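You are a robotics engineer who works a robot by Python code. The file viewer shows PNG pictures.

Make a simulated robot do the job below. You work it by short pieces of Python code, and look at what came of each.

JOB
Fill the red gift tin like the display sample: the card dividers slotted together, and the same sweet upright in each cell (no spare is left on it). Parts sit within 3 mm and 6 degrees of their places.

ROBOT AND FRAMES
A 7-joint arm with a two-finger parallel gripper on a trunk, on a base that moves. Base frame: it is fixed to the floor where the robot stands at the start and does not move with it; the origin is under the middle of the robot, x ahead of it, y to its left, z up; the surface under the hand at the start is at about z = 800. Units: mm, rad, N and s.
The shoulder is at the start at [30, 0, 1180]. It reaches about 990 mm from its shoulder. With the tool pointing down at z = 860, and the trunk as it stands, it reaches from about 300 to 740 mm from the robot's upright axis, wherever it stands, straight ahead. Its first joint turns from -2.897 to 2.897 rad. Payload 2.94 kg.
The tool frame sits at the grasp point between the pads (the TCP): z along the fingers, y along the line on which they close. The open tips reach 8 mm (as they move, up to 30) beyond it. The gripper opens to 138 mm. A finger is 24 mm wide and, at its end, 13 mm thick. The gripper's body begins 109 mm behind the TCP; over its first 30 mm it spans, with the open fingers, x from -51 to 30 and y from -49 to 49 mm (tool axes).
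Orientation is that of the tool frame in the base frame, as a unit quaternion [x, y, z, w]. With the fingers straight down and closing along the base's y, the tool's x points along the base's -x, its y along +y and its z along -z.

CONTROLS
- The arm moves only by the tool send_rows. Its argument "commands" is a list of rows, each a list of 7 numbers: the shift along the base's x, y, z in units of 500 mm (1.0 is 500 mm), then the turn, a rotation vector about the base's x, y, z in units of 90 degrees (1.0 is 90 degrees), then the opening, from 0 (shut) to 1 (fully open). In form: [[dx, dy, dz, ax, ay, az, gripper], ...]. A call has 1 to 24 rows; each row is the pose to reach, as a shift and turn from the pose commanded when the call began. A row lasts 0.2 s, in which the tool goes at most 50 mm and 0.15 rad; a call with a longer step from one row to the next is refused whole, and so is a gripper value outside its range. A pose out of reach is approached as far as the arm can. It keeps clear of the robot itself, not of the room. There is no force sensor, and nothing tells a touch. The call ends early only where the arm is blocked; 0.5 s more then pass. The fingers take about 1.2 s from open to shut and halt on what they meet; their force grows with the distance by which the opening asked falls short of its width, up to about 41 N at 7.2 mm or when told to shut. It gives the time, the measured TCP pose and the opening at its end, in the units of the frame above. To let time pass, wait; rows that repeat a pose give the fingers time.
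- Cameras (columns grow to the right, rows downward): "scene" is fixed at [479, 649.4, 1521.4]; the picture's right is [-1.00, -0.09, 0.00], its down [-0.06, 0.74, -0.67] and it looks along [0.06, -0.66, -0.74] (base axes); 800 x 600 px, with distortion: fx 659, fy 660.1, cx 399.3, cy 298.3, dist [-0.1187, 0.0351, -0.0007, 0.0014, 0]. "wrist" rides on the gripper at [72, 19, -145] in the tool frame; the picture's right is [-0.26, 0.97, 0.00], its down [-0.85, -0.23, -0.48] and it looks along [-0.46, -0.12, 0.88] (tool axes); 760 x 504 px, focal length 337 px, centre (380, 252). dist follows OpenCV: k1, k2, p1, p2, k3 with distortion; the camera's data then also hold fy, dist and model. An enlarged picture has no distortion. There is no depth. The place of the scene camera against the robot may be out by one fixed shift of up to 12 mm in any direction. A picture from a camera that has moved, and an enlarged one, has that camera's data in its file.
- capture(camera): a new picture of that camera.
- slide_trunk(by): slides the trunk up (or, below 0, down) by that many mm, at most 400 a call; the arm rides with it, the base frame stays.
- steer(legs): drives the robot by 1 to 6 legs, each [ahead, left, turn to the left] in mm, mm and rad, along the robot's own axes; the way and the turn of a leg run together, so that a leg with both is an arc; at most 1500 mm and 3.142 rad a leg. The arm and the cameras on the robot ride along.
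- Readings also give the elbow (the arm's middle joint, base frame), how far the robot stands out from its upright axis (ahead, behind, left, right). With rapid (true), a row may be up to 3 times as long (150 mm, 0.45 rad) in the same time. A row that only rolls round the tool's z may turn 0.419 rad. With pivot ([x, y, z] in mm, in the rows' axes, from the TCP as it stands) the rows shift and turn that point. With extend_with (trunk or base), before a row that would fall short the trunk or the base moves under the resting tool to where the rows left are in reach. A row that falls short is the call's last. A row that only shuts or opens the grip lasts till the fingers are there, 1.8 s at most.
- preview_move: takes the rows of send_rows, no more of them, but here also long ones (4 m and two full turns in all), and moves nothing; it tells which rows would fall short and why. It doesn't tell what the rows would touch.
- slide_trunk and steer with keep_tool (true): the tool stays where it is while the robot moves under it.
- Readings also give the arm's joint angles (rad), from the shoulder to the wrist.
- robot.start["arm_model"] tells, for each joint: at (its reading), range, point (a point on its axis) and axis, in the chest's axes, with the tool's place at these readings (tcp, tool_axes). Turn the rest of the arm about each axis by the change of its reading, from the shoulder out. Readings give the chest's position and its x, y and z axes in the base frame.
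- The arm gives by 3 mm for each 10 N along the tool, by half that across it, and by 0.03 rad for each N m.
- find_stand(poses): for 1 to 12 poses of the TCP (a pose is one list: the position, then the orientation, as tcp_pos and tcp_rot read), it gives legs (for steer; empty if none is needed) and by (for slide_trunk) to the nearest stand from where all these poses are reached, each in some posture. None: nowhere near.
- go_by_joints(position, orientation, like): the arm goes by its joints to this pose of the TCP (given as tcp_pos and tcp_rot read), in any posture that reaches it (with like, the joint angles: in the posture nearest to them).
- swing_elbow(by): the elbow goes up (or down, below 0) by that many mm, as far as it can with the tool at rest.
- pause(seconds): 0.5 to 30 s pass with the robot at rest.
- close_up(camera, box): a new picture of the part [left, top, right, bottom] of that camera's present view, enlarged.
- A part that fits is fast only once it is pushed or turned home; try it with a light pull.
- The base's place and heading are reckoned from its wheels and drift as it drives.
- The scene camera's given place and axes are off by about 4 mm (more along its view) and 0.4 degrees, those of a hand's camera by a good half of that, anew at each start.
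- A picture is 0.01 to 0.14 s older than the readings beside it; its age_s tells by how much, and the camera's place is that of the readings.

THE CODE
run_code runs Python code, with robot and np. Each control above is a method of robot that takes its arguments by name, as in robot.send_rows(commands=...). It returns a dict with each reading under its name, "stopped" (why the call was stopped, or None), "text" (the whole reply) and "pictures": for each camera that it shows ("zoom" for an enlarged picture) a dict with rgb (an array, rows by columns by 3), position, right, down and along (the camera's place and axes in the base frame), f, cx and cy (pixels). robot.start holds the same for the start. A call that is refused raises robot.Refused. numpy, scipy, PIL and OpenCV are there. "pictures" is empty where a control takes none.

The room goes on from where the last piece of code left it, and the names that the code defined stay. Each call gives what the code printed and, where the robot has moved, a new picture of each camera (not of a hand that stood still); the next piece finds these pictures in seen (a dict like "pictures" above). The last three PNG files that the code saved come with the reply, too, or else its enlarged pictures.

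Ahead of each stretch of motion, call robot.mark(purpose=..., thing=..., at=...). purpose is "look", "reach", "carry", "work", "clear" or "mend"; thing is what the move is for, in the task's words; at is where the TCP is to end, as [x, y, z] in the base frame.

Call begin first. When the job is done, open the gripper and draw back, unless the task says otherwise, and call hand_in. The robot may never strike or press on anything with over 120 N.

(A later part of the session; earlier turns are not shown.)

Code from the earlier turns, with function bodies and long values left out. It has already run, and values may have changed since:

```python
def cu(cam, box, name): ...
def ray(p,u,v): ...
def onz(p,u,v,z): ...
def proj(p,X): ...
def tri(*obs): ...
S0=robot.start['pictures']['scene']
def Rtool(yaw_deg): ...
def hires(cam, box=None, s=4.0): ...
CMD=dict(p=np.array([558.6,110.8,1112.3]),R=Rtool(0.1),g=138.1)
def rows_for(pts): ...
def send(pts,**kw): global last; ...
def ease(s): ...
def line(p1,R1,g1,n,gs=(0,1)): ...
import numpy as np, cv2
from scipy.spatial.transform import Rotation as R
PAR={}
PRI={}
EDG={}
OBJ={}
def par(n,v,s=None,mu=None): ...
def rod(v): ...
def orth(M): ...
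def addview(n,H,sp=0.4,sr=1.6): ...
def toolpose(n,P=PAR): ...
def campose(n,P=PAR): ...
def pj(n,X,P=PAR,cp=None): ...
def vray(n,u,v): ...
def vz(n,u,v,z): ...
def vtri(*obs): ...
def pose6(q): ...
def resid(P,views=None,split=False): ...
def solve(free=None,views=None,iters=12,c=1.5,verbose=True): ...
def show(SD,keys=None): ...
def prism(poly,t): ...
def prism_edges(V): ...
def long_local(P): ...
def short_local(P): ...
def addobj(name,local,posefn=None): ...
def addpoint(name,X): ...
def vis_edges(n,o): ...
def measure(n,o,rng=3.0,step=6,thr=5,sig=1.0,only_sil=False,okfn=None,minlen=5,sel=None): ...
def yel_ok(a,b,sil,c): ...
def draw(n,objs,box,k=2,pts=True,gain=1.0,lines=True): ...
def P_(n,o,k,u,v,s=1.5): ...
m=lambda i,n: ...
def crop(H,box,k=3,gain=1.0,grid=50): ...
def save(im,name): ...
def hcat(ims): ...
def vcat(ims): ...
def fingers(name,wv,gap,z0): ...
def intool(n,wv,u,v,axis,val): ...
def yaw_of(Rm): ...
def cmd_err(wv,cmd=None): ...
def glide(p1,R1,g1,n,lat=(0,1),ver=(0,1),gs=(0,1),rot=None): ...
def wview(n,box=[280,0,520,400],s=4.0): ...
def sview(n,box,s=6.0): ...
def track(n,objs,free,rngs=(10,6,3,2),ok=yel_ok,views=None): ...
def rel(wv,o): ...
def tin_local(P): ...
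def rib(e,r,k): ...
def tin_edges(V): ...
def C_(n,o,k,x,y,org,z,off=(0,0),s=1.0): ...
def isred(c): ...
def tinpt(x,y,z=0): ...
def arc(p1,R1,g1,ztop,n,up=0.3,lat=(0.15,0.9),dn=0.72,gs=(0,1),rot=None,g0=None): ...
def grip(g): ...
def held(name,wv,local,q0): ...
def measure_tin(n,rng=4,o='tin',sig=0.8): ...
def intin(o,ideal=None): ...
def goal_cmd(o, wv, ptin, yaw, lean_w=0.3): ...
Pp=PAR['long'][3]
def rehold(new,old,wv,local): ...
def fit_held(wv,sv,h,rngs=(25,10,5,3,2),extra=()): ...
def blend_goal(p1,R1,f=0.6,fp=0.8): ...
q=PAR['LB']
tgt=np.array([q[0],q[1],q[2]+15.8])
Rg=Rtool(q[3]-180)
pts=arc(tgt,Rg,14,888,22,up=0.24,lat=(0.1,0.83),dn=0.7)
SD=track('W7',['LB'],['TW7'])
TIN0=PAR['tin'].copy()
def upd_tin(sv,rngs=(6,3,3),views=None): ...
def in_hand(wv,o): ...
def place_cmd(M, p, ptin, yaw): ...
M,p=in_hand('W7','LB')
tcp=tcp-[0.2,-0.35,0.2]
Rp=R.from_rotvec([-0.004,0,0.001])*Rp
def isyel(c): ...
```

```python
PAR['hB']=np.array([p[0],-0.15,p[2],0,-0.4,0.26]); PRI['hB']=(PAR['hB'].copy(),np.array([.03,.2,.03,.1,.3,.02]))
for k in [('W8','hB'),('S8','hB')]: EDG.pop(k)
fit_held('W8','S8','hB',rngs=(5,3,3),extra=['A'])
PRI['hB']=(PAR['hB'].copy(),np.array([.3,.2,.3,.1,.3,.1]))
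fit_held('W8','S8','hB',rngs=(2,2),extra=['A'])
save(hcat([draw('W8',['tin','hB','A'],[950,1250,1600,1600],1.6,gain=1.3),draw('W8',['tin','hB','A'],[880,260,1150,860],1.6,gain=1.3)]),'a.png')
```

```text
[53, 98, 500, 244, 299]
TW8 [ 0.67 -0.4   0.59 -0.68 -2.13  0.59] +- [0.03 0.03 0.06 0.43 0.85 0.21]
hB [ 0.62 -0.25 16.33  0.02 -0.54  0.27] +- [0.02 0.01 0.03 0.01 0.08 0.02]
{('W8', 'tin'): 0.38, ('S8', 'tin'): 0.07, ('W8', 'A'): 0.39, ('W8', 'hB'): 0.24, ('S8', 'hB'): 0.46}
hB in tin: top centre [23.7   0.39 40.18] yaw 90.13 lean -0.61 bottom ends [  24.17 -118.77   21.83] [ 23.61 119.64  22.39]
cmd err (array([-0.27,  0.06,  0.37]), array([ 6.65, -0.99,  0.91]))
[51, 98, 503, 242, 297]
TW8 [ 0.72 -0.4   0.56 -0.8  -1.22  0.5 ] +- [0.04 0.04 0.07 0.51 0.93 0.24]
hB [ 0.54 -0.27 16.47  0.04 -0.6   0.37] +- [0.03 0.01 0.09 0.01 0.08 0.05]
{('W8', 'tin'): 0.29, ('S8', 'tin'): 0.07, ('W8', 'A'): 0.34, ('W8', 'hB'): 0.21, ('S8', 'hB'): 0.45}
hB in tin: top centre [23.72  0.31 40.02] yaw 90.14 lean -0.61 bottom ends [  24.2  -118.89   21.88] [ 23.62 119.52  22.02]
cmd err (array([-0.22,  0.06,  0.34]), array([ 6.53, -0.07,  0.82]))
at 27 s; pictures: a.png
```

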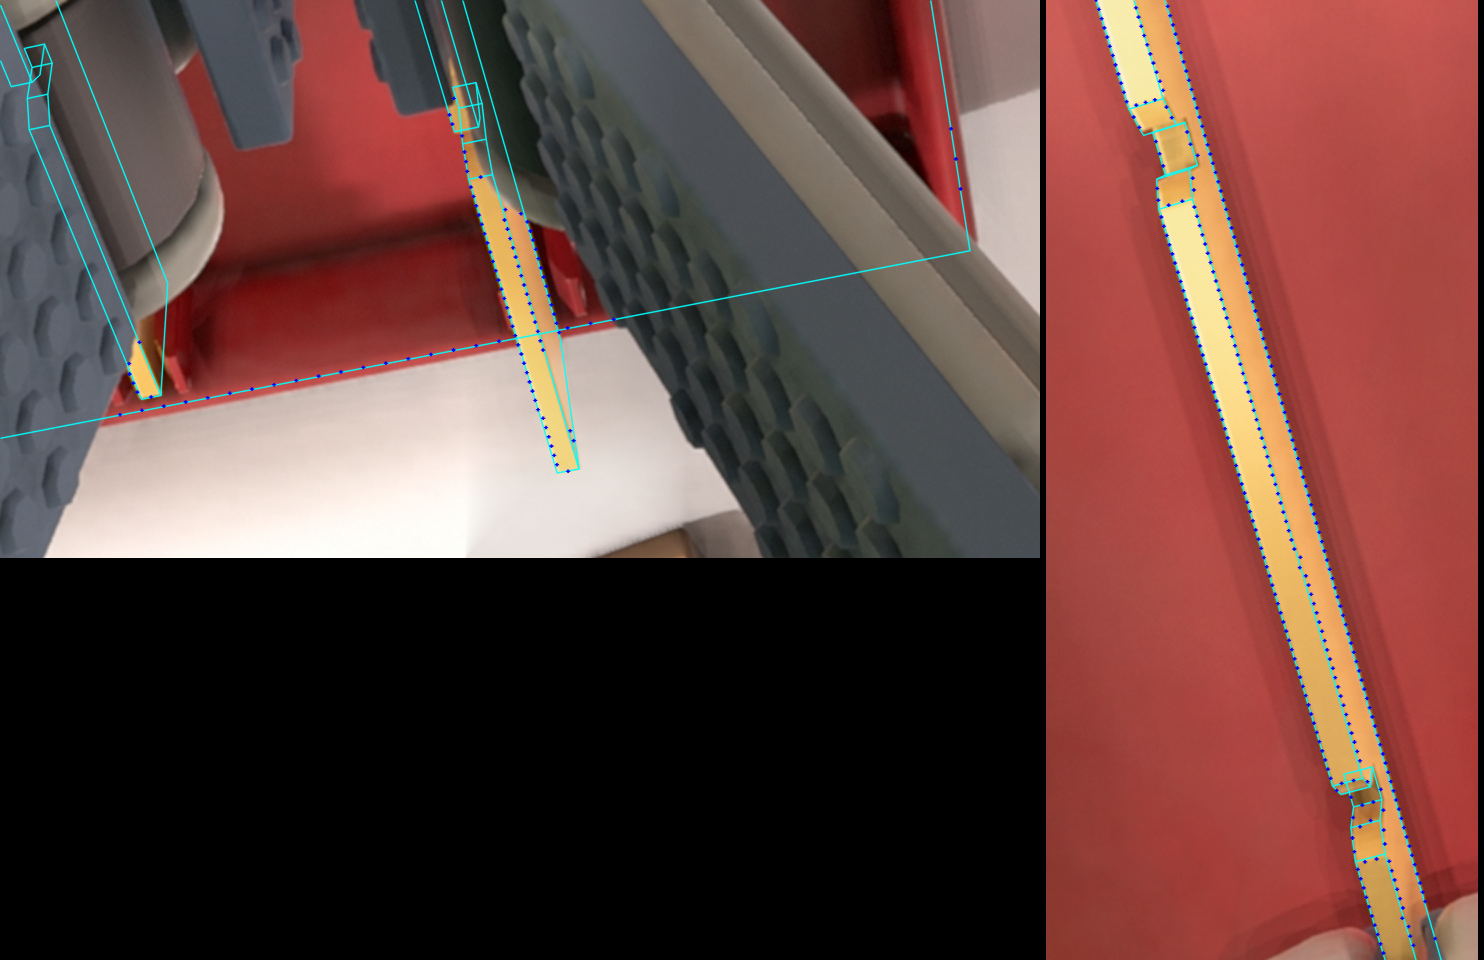

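```python
p1,R1=blend_goal(*goal_cmd('hB','W8',[Pp/2,0.05,17.7],90,lean_w=0.0))
r=send(glide(p1,R1,0,7,lat=(0,0.15)))
HW9=wview('W9',[60,0,560,400],4.0); HS9=sview('S9',[298,410,438,515],6.0)
upd_tin('S9')
rehold('hB9','hB','W9',long_local); PAR['TW9']=PAR['TW8'].copy()
fit_held('W9','S9','hB9',extra=['A'])
save(draw('W9',['tin','hB9','A'],[0,0,2000,1680],0.6,gain=1.3),'a.png')
save(draw('S9',['tin','hB9','A'],[0,0,860,700],1.5,gain=1.3,lines=False,pts=False),'b.png')
```

```text
shift [  0.36  -0.22 -22.32] turn mrad [-0.56 -0.05 -2.44]
t 28.8 n 7 stopped None tcp [578.7, 218.4, 837.8] err [-0.21 -0.28  0.77] rot err mrad [-0.25 -0.38  4.45] gap 2.4
tin [554.72 216.88   5.07] moved [ 0.23 -0.28  0.03] 98 0.06474938563681439
[47, 98, 410, 199, 407]
TW9 [ 0.22  0.26  0.29  0.34 -1.68 -0.3 ] +- [0.03 0.03 0.05 0.48 0.98 0.22]
hB9 [ 0.62 -0.19 16.03  0.01 -0.38  0.31] +- [0.02 0.01 0.07 0.01 0.08 0.04]
{('S9', 'tin'): 0.06, ('W9', 'tin'): 0.39, ('W9', 'hB9'): 0.21, ('S9', 'hB9'): 0.27, ('W9', 'A'): 0.28}
hB9 in tin: top centre [24.19  0.28 18.21] yaw 90.09 lean -0.50 bottom ends [  24.54 -119.02    0.79] [ 24.15 119.39  -0.49]
cmd err (array([0.08, 0.01, 0.42]), array([-0.03, -2.52,  2.39]))
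at 29 s; pictures: scene, wrist, a.png, b.png
```

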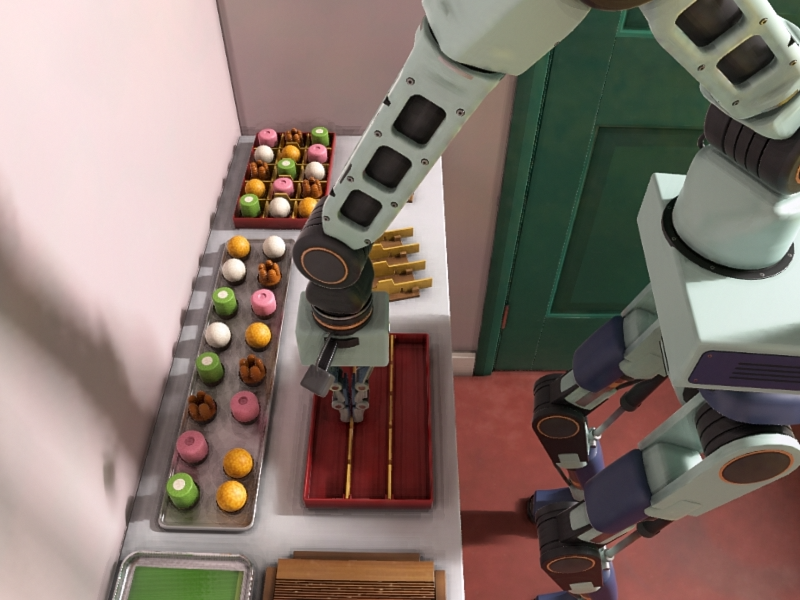

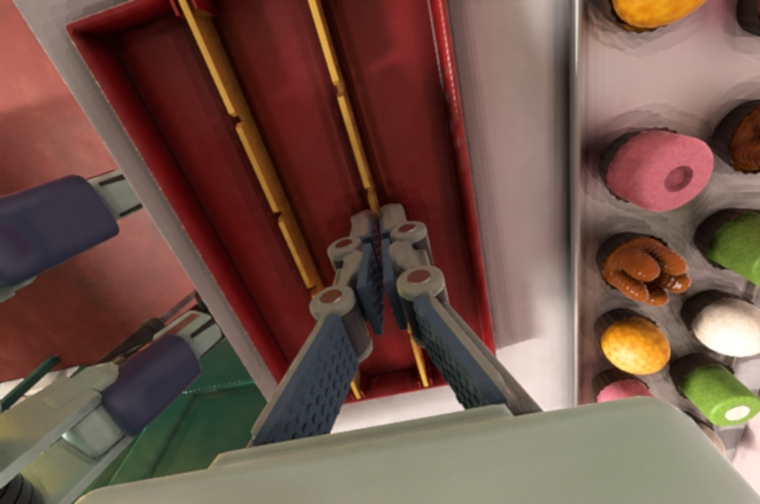

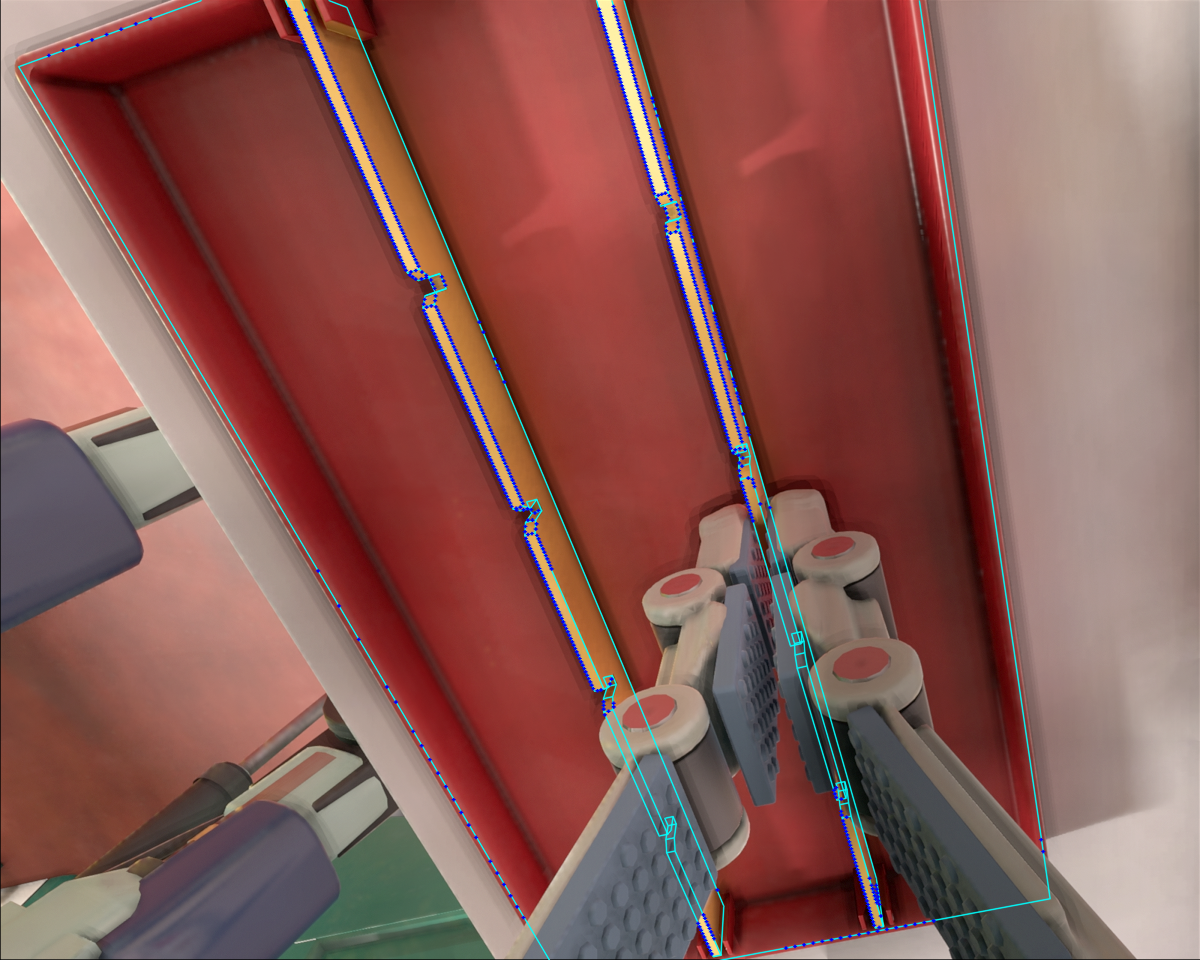

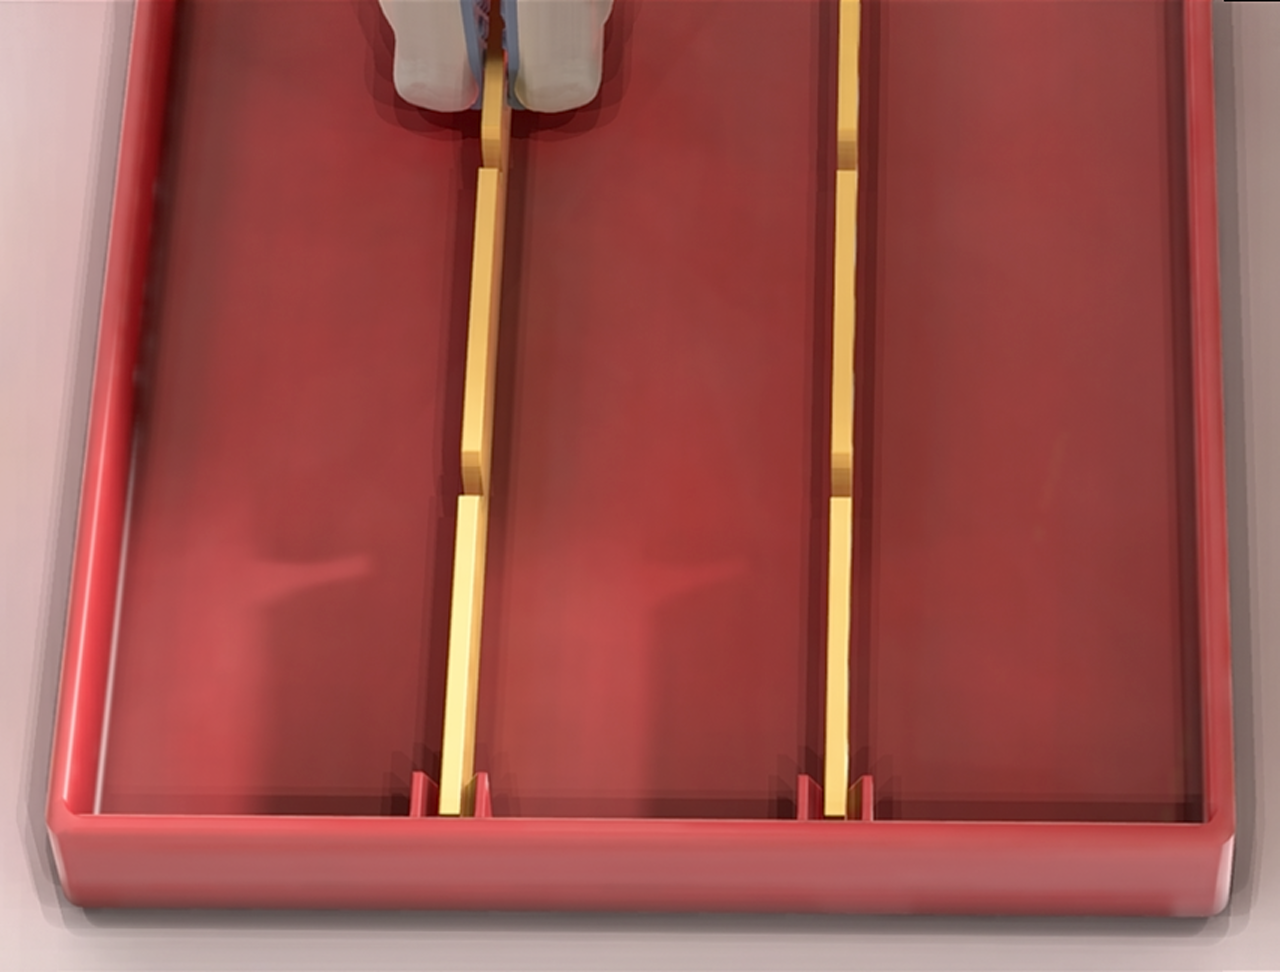

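```python
def chk(pts):
    a=[(CMD['p'],CMD['R'],0)]+list(pts)
    print('max step %.1f mm %.3f rad'%(max(np.linalg.norm(x[0]-y[0]) for x,y in zip(a,a[1:])),max((y[1]*x[1].inv()).magnitude() for x,y in zip(a,a[1:]))),len(pts))
def trap(s,a=0.25):
    # smooth start and stop, steady in between
    s=float(np.clip(s,0,1)); v=1/(1-a)
    return v*s*s/(2*a) if s<a else (1-v*(1-s)**2/(2*a) if s>1-a else v*(s-a/2))
def arc2(p1,R1,g1,ztop,nup,nlat,ndn,ov=(2,2),gs=None,g0=None):
    # rise for nup rows, cross for nlat rows, sink for ndn rows; the phases overlap by ov rows
    p0,R0=CMD['p'],CMD['R']; g0=CMD['g'] if g0 is None else g0; p1=np.array(p1,float); rv=(R1*R0.inv()).as_rotvec(); out=[]
    l0=nup-ov[0]; l1=l0+nlat; d0=l1-ov[1]; n=d0+ndn; gs=gs or (l0,l1)
    for i in range(1,n+1):
        a=trap((i-l0)/nlat); p=p0+(p1-p0)*a
        p[2]=p0[2]+(ztop-p0[2])*ease(min(1,i/nup))+(p1[2]-ztop)*ease(np.clip((i-d0)/ndn,0,1))
        out.append((p,R.from_rotvec(rv*a)*R0,g0+(g1-g0)*float(np.clip((i-gs[0])/(gs[1]-gs[0]),0,1))))
    return out
def reach_short(o,nlat,name):
    q=PAR[o]; tgt=np.array([q[0],q[1],q[2]+19.0]); Rg=Rtool(q[3])
    robot.mark(purpose='clear',thing='card divider',at=[float(a) for a in CMD['p']+[0,0,45]])
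    send(grip(14))
    pts=arc2(tgt,Rg,14,884,4,nlat,5,ov=(2,2)); chk(pts)
    robot.mark(purpose='reach',thing='short card divider',at=[float(a) for a in tgt])
    send(pts)
    wview(name,[130,0,630,400]); PRI['T'+name]=(np.zeros(6),np.array([1,1,1,2,2,2.]))
    SD=track(name,['D%d'%i for i in range(int(o[1])+1)],['T'+name],rngs=(12,6,3,2)); show(SD)
    print(cmd_err(name)); rel(name,o)
    save(draw(name,['D%d'%i for i in range(int(o[1])+1)],[0,0,2000,1600],0.7),'a.png')
reach_short('D3',17,'W10')
```

```text
t 29.4 n 1 stopped None tcp [578.5, 218.4, 838.1] err [-0.41 -0.28  1.07] rot err mrad [-0.25 -0.38  4.45] gap 14.0
max step 16.6 mm 0.142 rad 22
t 34.1 n 22 stopped None tcp [560.2, 7.7, 842.5] err [0.25 0.17 0.59] rot err mrad [ 2.63 -3.62  1.69] gap 14.0
iters 2 n 1060 med 0.2629228029996155
[368, 235, 183, 274]
TW10 [-1.13  0.62  0.32  0.62  0.39 -0.16] +- [0.03 0.01 0.05 0.4  0.4  0.18]
(array([-0.7 ,  0.23,  0.17]), array([ 3.84, -2.36, -0.67]))
D3 in tool: pos [-0.52 -0.5  19.17] yaw deg -0.04 pitch -0.17 lean 0.29
at 34 s; pictures: scene, wrist, a.png
```

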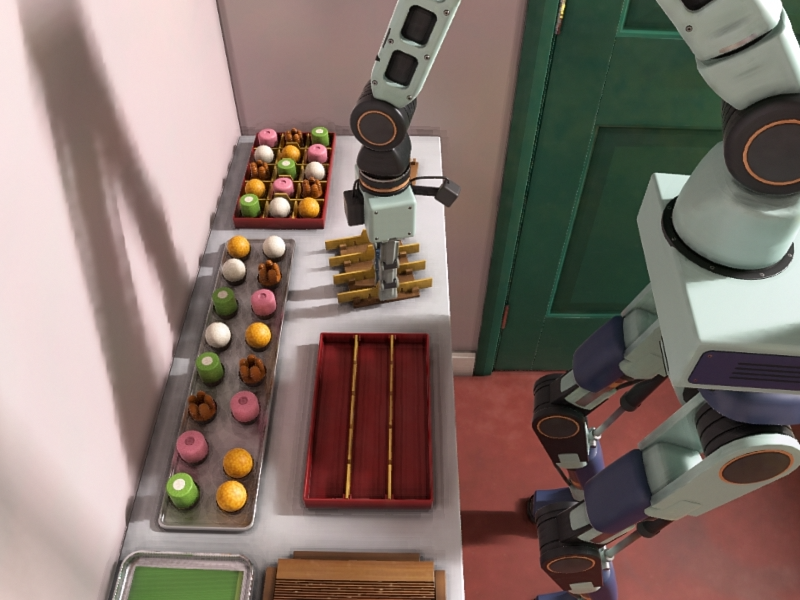

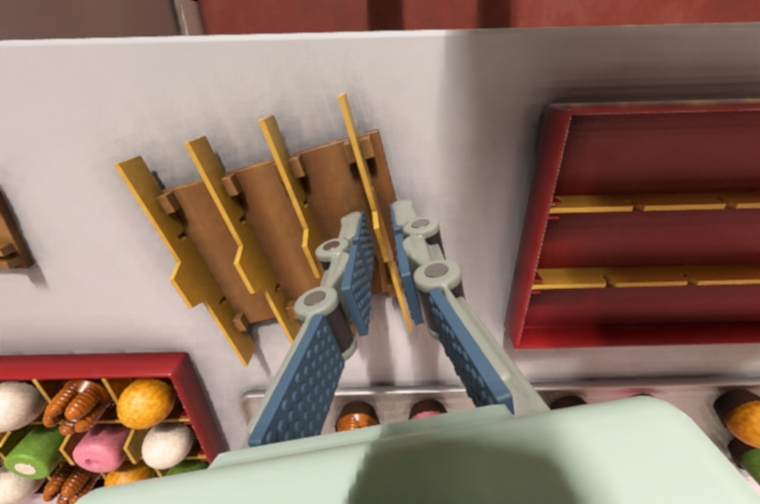

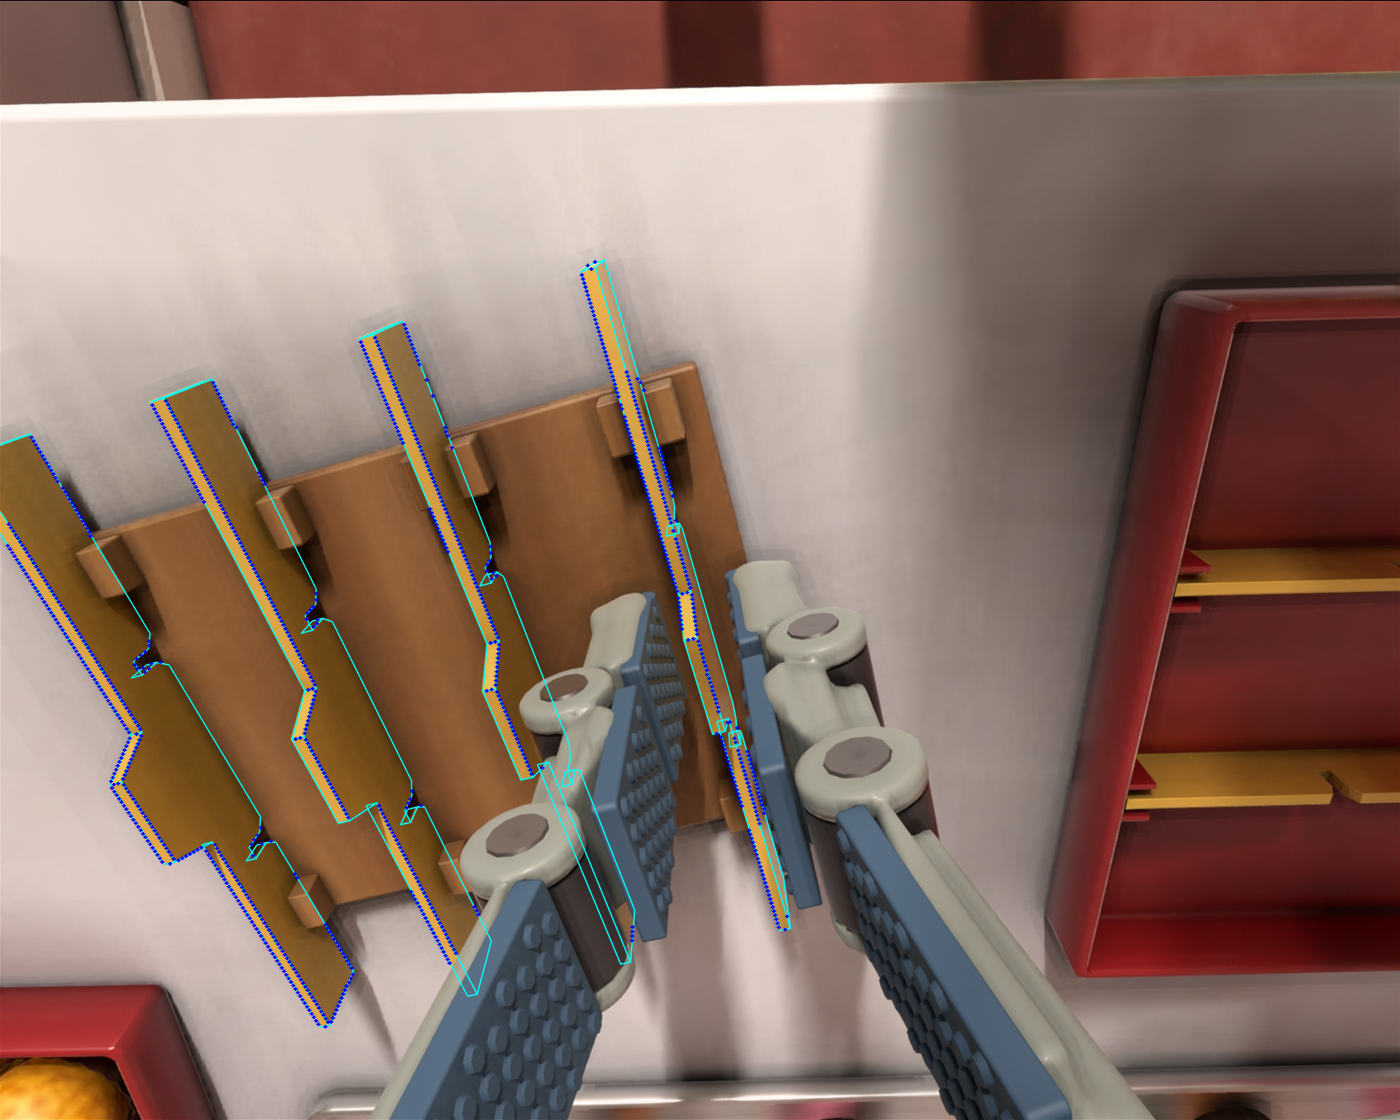

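```python
def tinobj(name,local,q0,s):
    par(name,q0,s)
    def posefn(P):
        Rm,t=pose6(P['tin']); Ro,po=pose6(P[name]); return Rm@Ro,Rm@po+t
    addobj(name,local,posefn)
HS10=sview('S10',[298,325,438,515],6.0); upd_tin('S10')
tinobj('TA',long_local,[-Pp/2,0,18.07,90,0,0],[1,1,0.3,0.5,1,0.1]); tinobj('TB',long_local,[Pp/2,0,18.07,90,0,0],[1,1,0.3,0.5,1,0.1])
track('S10',['TA','TB'],['TA','TB'],rngs=(5,3,2)); intin('TA'); intin('TB')
save(draw('S10',['tin','TA','TB'],[0,0,900,1200],1.3),'a.png')
```

```text
tin [554.71 216.77   5.07] moved [-0.01 -0.11  0.  ] 195 0.06967104357188922
iters 3 n 686 med 0.09539828861588759
[147, 344]
TA in tin: top centre [-24.2   -0.15  18.1 ] yaw 90.02 lean -0.17 bottom ends [ -24.11 -119.36    0.08] [-24.18 119.05  -0.02]
TB in tin: top centre [24.32  0.03 18.13] yaw 90.10 lean 0.01 bottom ends [  24.54 -119.18    0.12] [ 24.1  119.23   0.  ]
at 34 s; pictures: a.png
```

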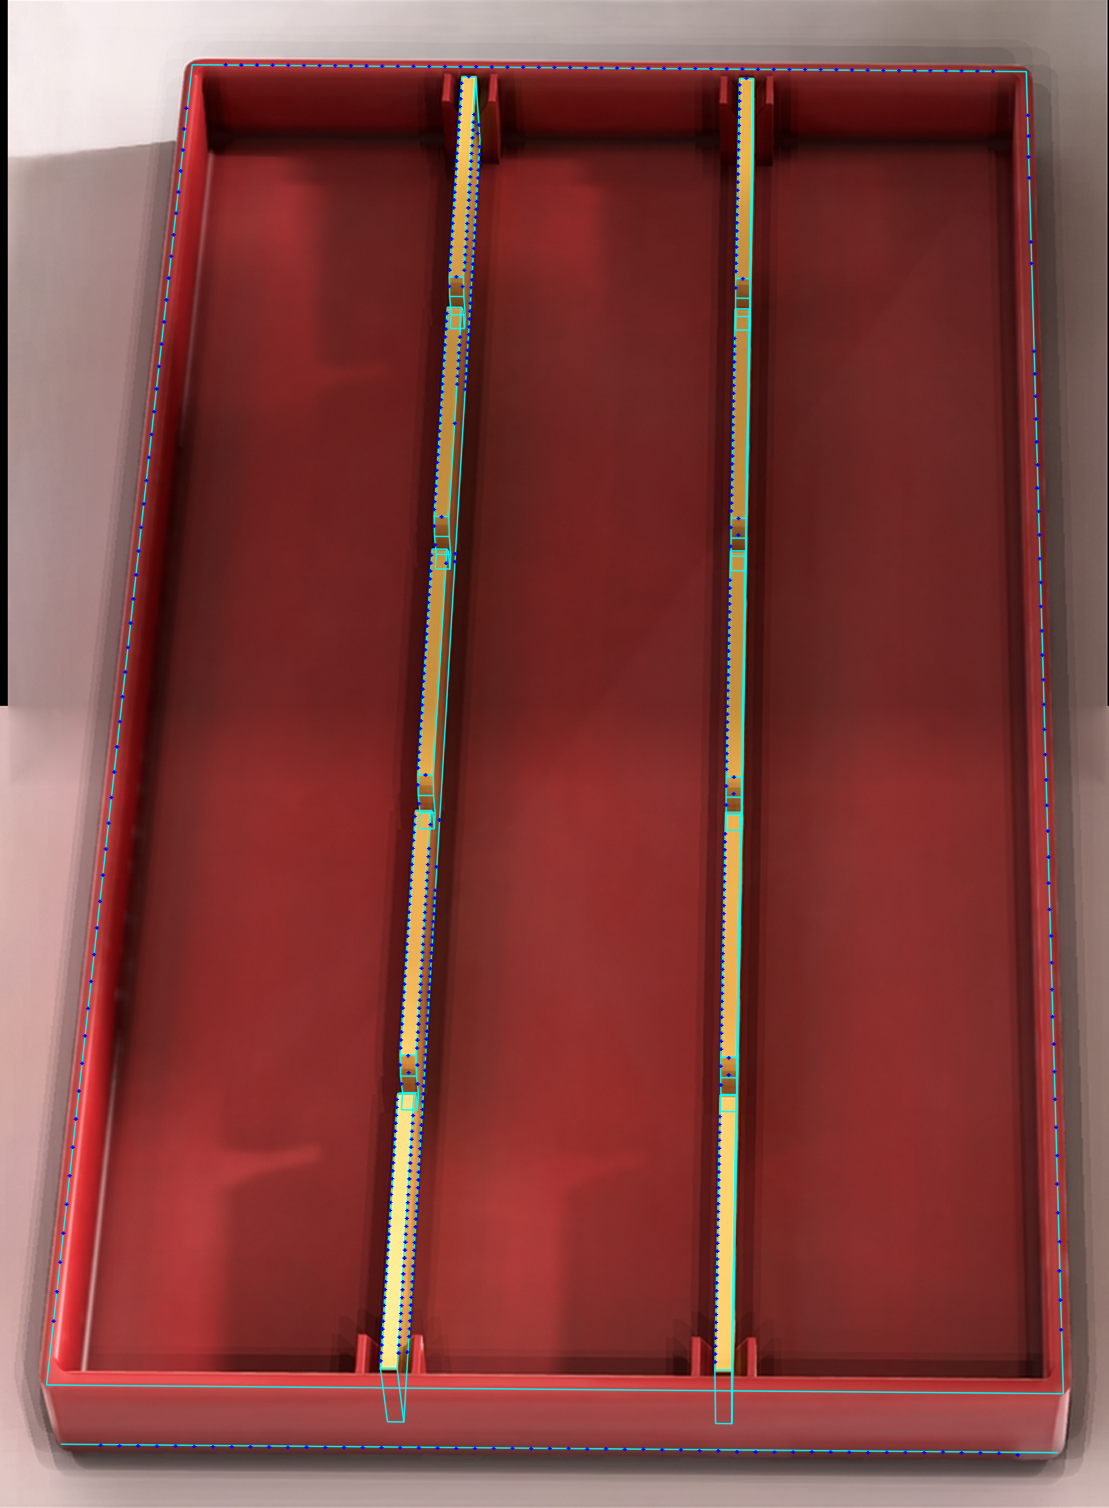

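```python
def carry_short(o,wv,k,nlat,tag,off=(0,0,0.3),roff=(0.003,-0.002,0)):
    M,p=in_hand(wv,o); u=M[:,0]*np.sign(M[0,0]); pitch=np.degrees(np.arcsin(u[2]))
    ys=(PAR['TA'][1]+PAR['TB'][1])/2+k*Pp
    tcp,Rp=place_cmd(M,p,[0.0,ys,18+21.5],0); tcp=tcp-np.array(off); Rp=R.from_rotvec(-np.array(roff))*Rp
    robot.mark(purpose='reach',thing='short card divider',at=[float(a) for a in CMD['p']])
    send(grip(0))
    robot.mark(purpose='carry',thing='short card divider',at=[float(a) for a in tcp-[0,0,21.5]])
    pts=arc2(tcp,Rp,0,888,5,nlat,4,ov=(2,2),g0=0); chk(pts); send(pts)
    look_short(tag,k,[p[0],-0.15,p[2],0,-0.4,pitch],np.array([.15,.2,.15,.1,.3,.1]))
def look_short(tag,k,q0,s,placed=None):
    wview('W'+tag,[110,0,700,400],4.0); y0=int(proj(S0,tinpt(0,k*Pp,30))[0,1]); sview('S'+tag,[298,y0-40,438,515],6.0)
    upd_tin('S'+tag)
    held('h'+tag,'W'+tag,short_local,q0); PRI['h'+tag]=(PAR['h'+tag].copy(),s)
    fit_held('W'+tag,'S'+tag,'h'+tag,rngs=(20,10,6,4,3,2),extra=['TA','TB'])
    save(draw('W'+tag,['tin','h'+tag,'TA','TB'],[0,0,2400,1680],0.65,gain=1.3),'a.png')
    save(draw('S'+tag,['h'+tag],[0,0,860,520],1.7,gain=1.3),'b.png')
carry_short('D3','W10',-1.5,7,'11')
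```

```text
t 34.9 n 1 stopped None tcp [560.3, 7.7, 842.6] err [0.35 0.17 0.69] rot err mrad [ 2.63 -3.62  1.69] gap 2.5
max step 26.1 mm 0.046 rad 12
t 37.7 n 12 stopped None tcp [560.1, 144.0, 862.3] err [-0.44 -0.44  0.73] rot err mrad [2.56 4.92 1.6 ] gap 2.5
tin [554.7  216.74   5.06] moved [-0.01 -0.02 -0.01] 191 0.058302022954744064
[74, 191, 242, 262, 572, 323]
TW11 [ 0.29 -0.16 -0.28  1.21 -0.34 -0.03] +- [0.03 0.04 0.06 0.52 0.59 0.21]
h11 [-0.   -0.06 18.77  0.06 -0.2  -0.26] +- [0.04 0.02 0.07 0.03 0.07 0.06]
{('S11', 'tin'): 0.06, ('W11', 'tin'): 0.39, ('W11', 'h11'): 0.27, ('S11', 'h11'): 0.22, ('W11', 'TA'): 0.4, ('W11', 'TB'): 0.36}
h11 in tin: top centre [ -1.09 -73.01  40.08] yaw -179.89 lean -0.25 bottom ends [ 69.56 -72.8   21.47] [-72.01 -73.06  22.57]
cmd err (array([-0.44, -0.48,  0.48]), array([3.47, 4.12, 0.71]))
at 38 s; pictures: scene, wrist, a.png, b.png
```

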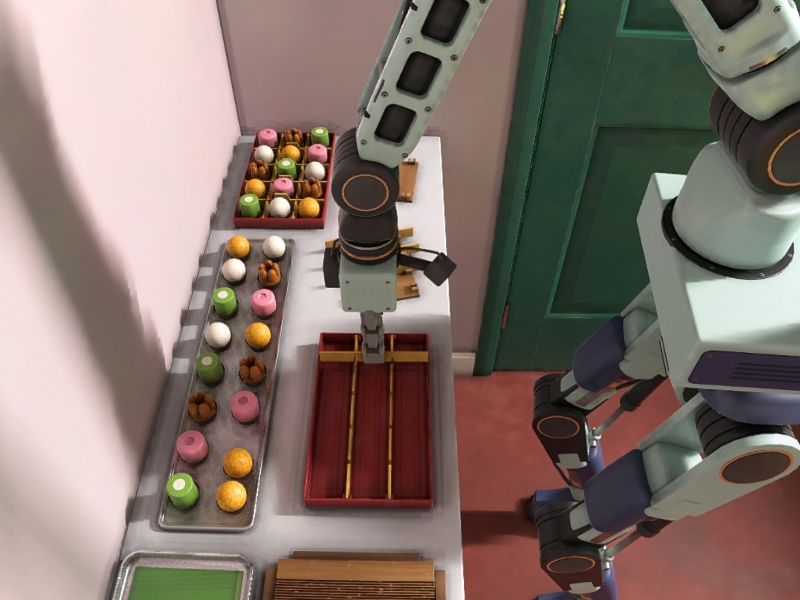

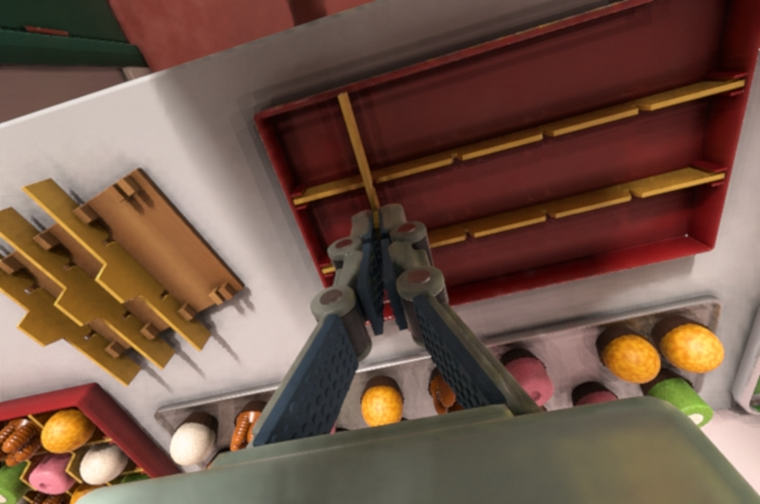

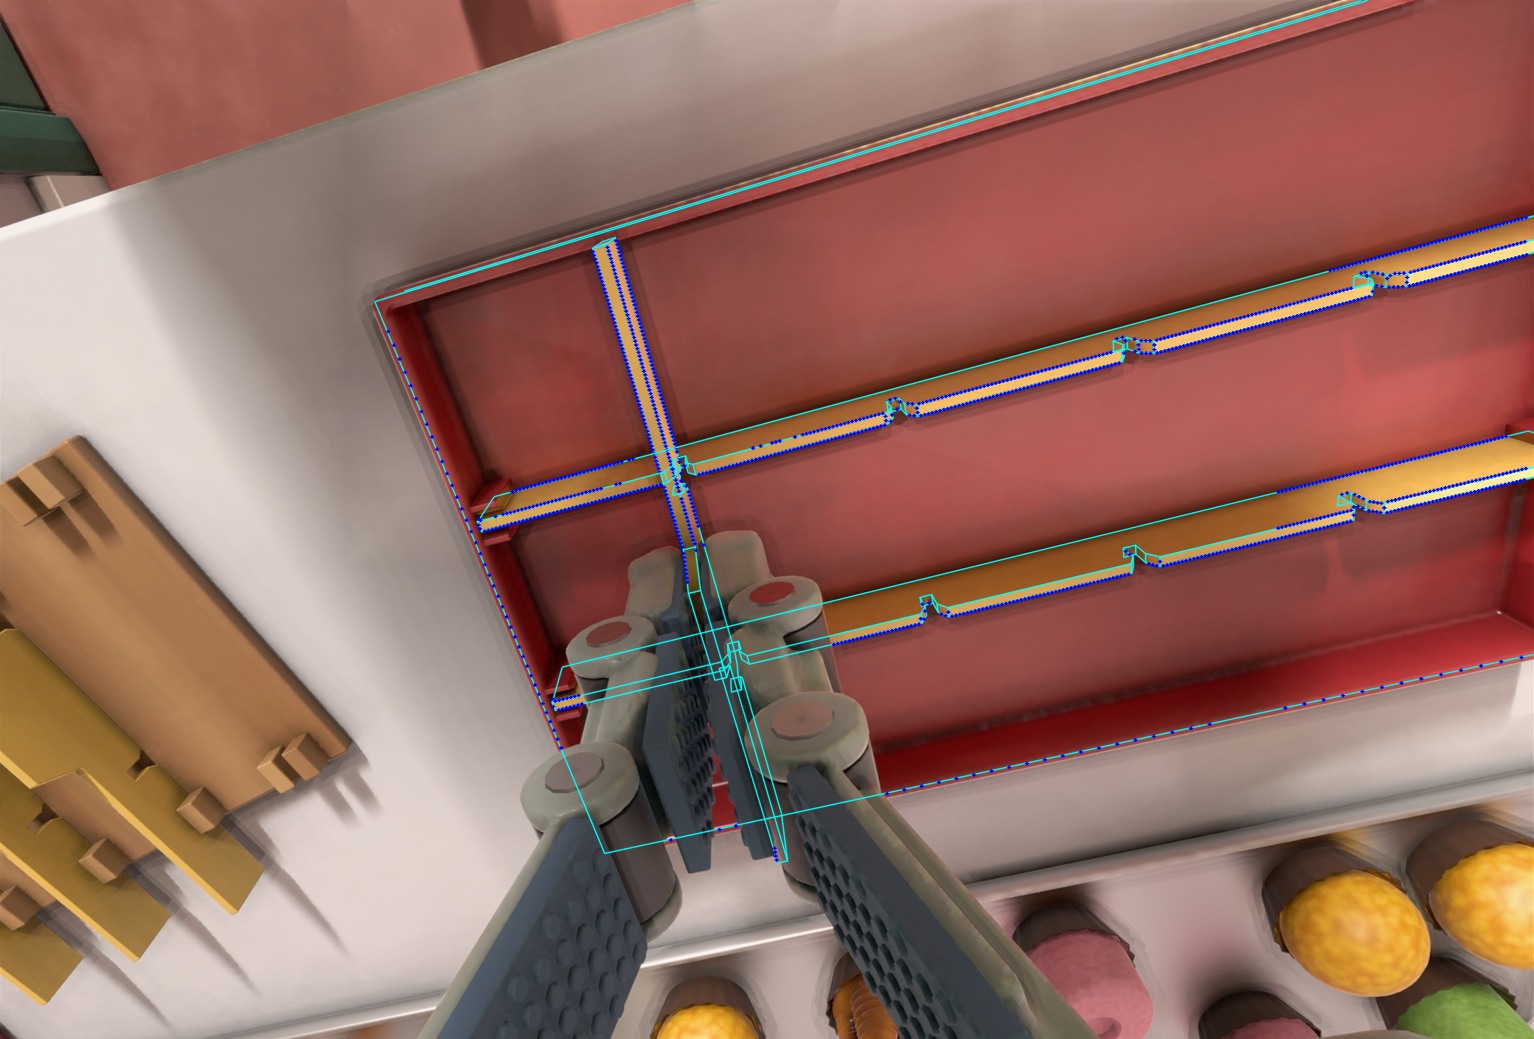

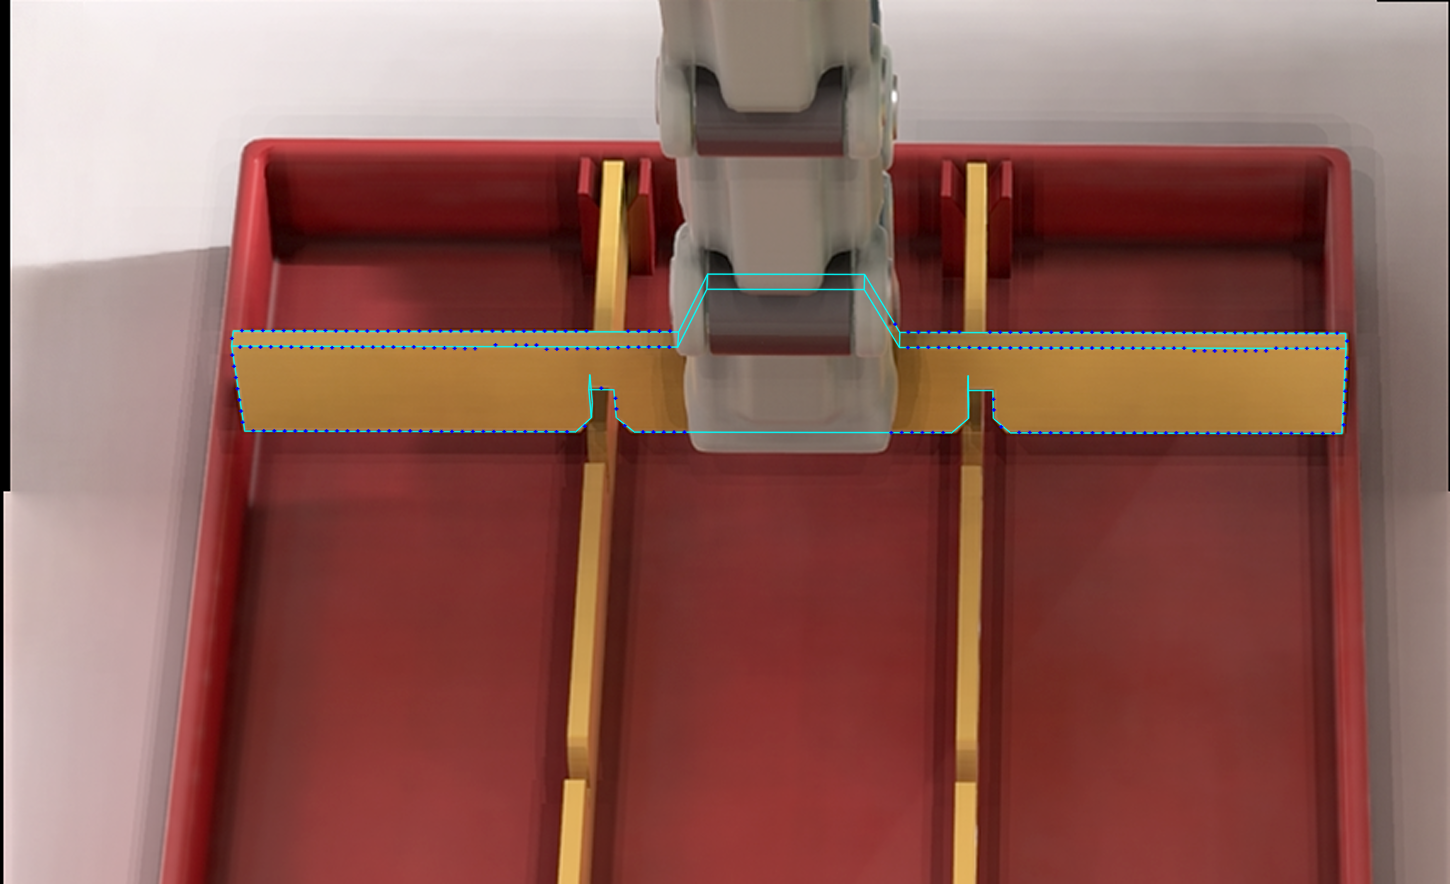

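```python
def lower_short(tag,k,new):
    ys=(PAR['TA'][1]+PAR['TB'][1])/2+k*Pp
    p1,R1=blend_goal(*goal_cmd('h'+tag,'W'+tag,[0.03,ys,17.6],180+0.1,lean_w=0.0),f=0.6,fp=1.0)
    send(glide(p1,R1,0,8,lat=(0,0.12)))
    look_short(new,k,PAR['h'+tag].copy(),np.array([.15,.1,.2,.05,.3,.1]))
lower_short('11',-1.5,'12')
```

```text
shift [  0.95   0.33 -22.48] turn mrad [ 0.7  -7.75 -0.12]
t 39.5 n 8 stopped None tcp [559.8, 144.9, 840.3] err [-1.69  0.13  1.21] rot err mrad [ 4.58 -0.34  1.69] gap 2.5
tin [554.7  216.76   5.06] moved [-0.    0.01 -0.  ] 184 0.06589752994482508
[68, 184, 168, 166, 586, 306]
TW12 [ 0.26 -0.48  0.04  0.48  0.16  0.29] +- [0.02 0.02 0.05 0.42 0.49 0.19]
h12 [-0.16 -0.11 18.76  0.05 -0.18 -0.22] +- [0.05 0.02 0.08 0.03 0.08 0.06]
{('S12', 'tin'): 0.07, ('W12', 'tin'): 0.2, ('W12', 'h12'): 0.23, ('S12', 'h12'): 0.2, ('W12', 'TA'): 0.4, ('W12', 'TB'): 0.36}
h12 in tin: top centre [  0.07 -72.42  18.22] yaw -179.87 lean -0.31 bottom ends [ 70.89 -72.16   0.29] [-70.68 -72.49   0.04]
cmd err (array([-0.6 , -0.11,  1.09]), array([5.15, 0.17, 1.49]))
at 39 s; pictures: scene, wrist, a.png, b.png
```

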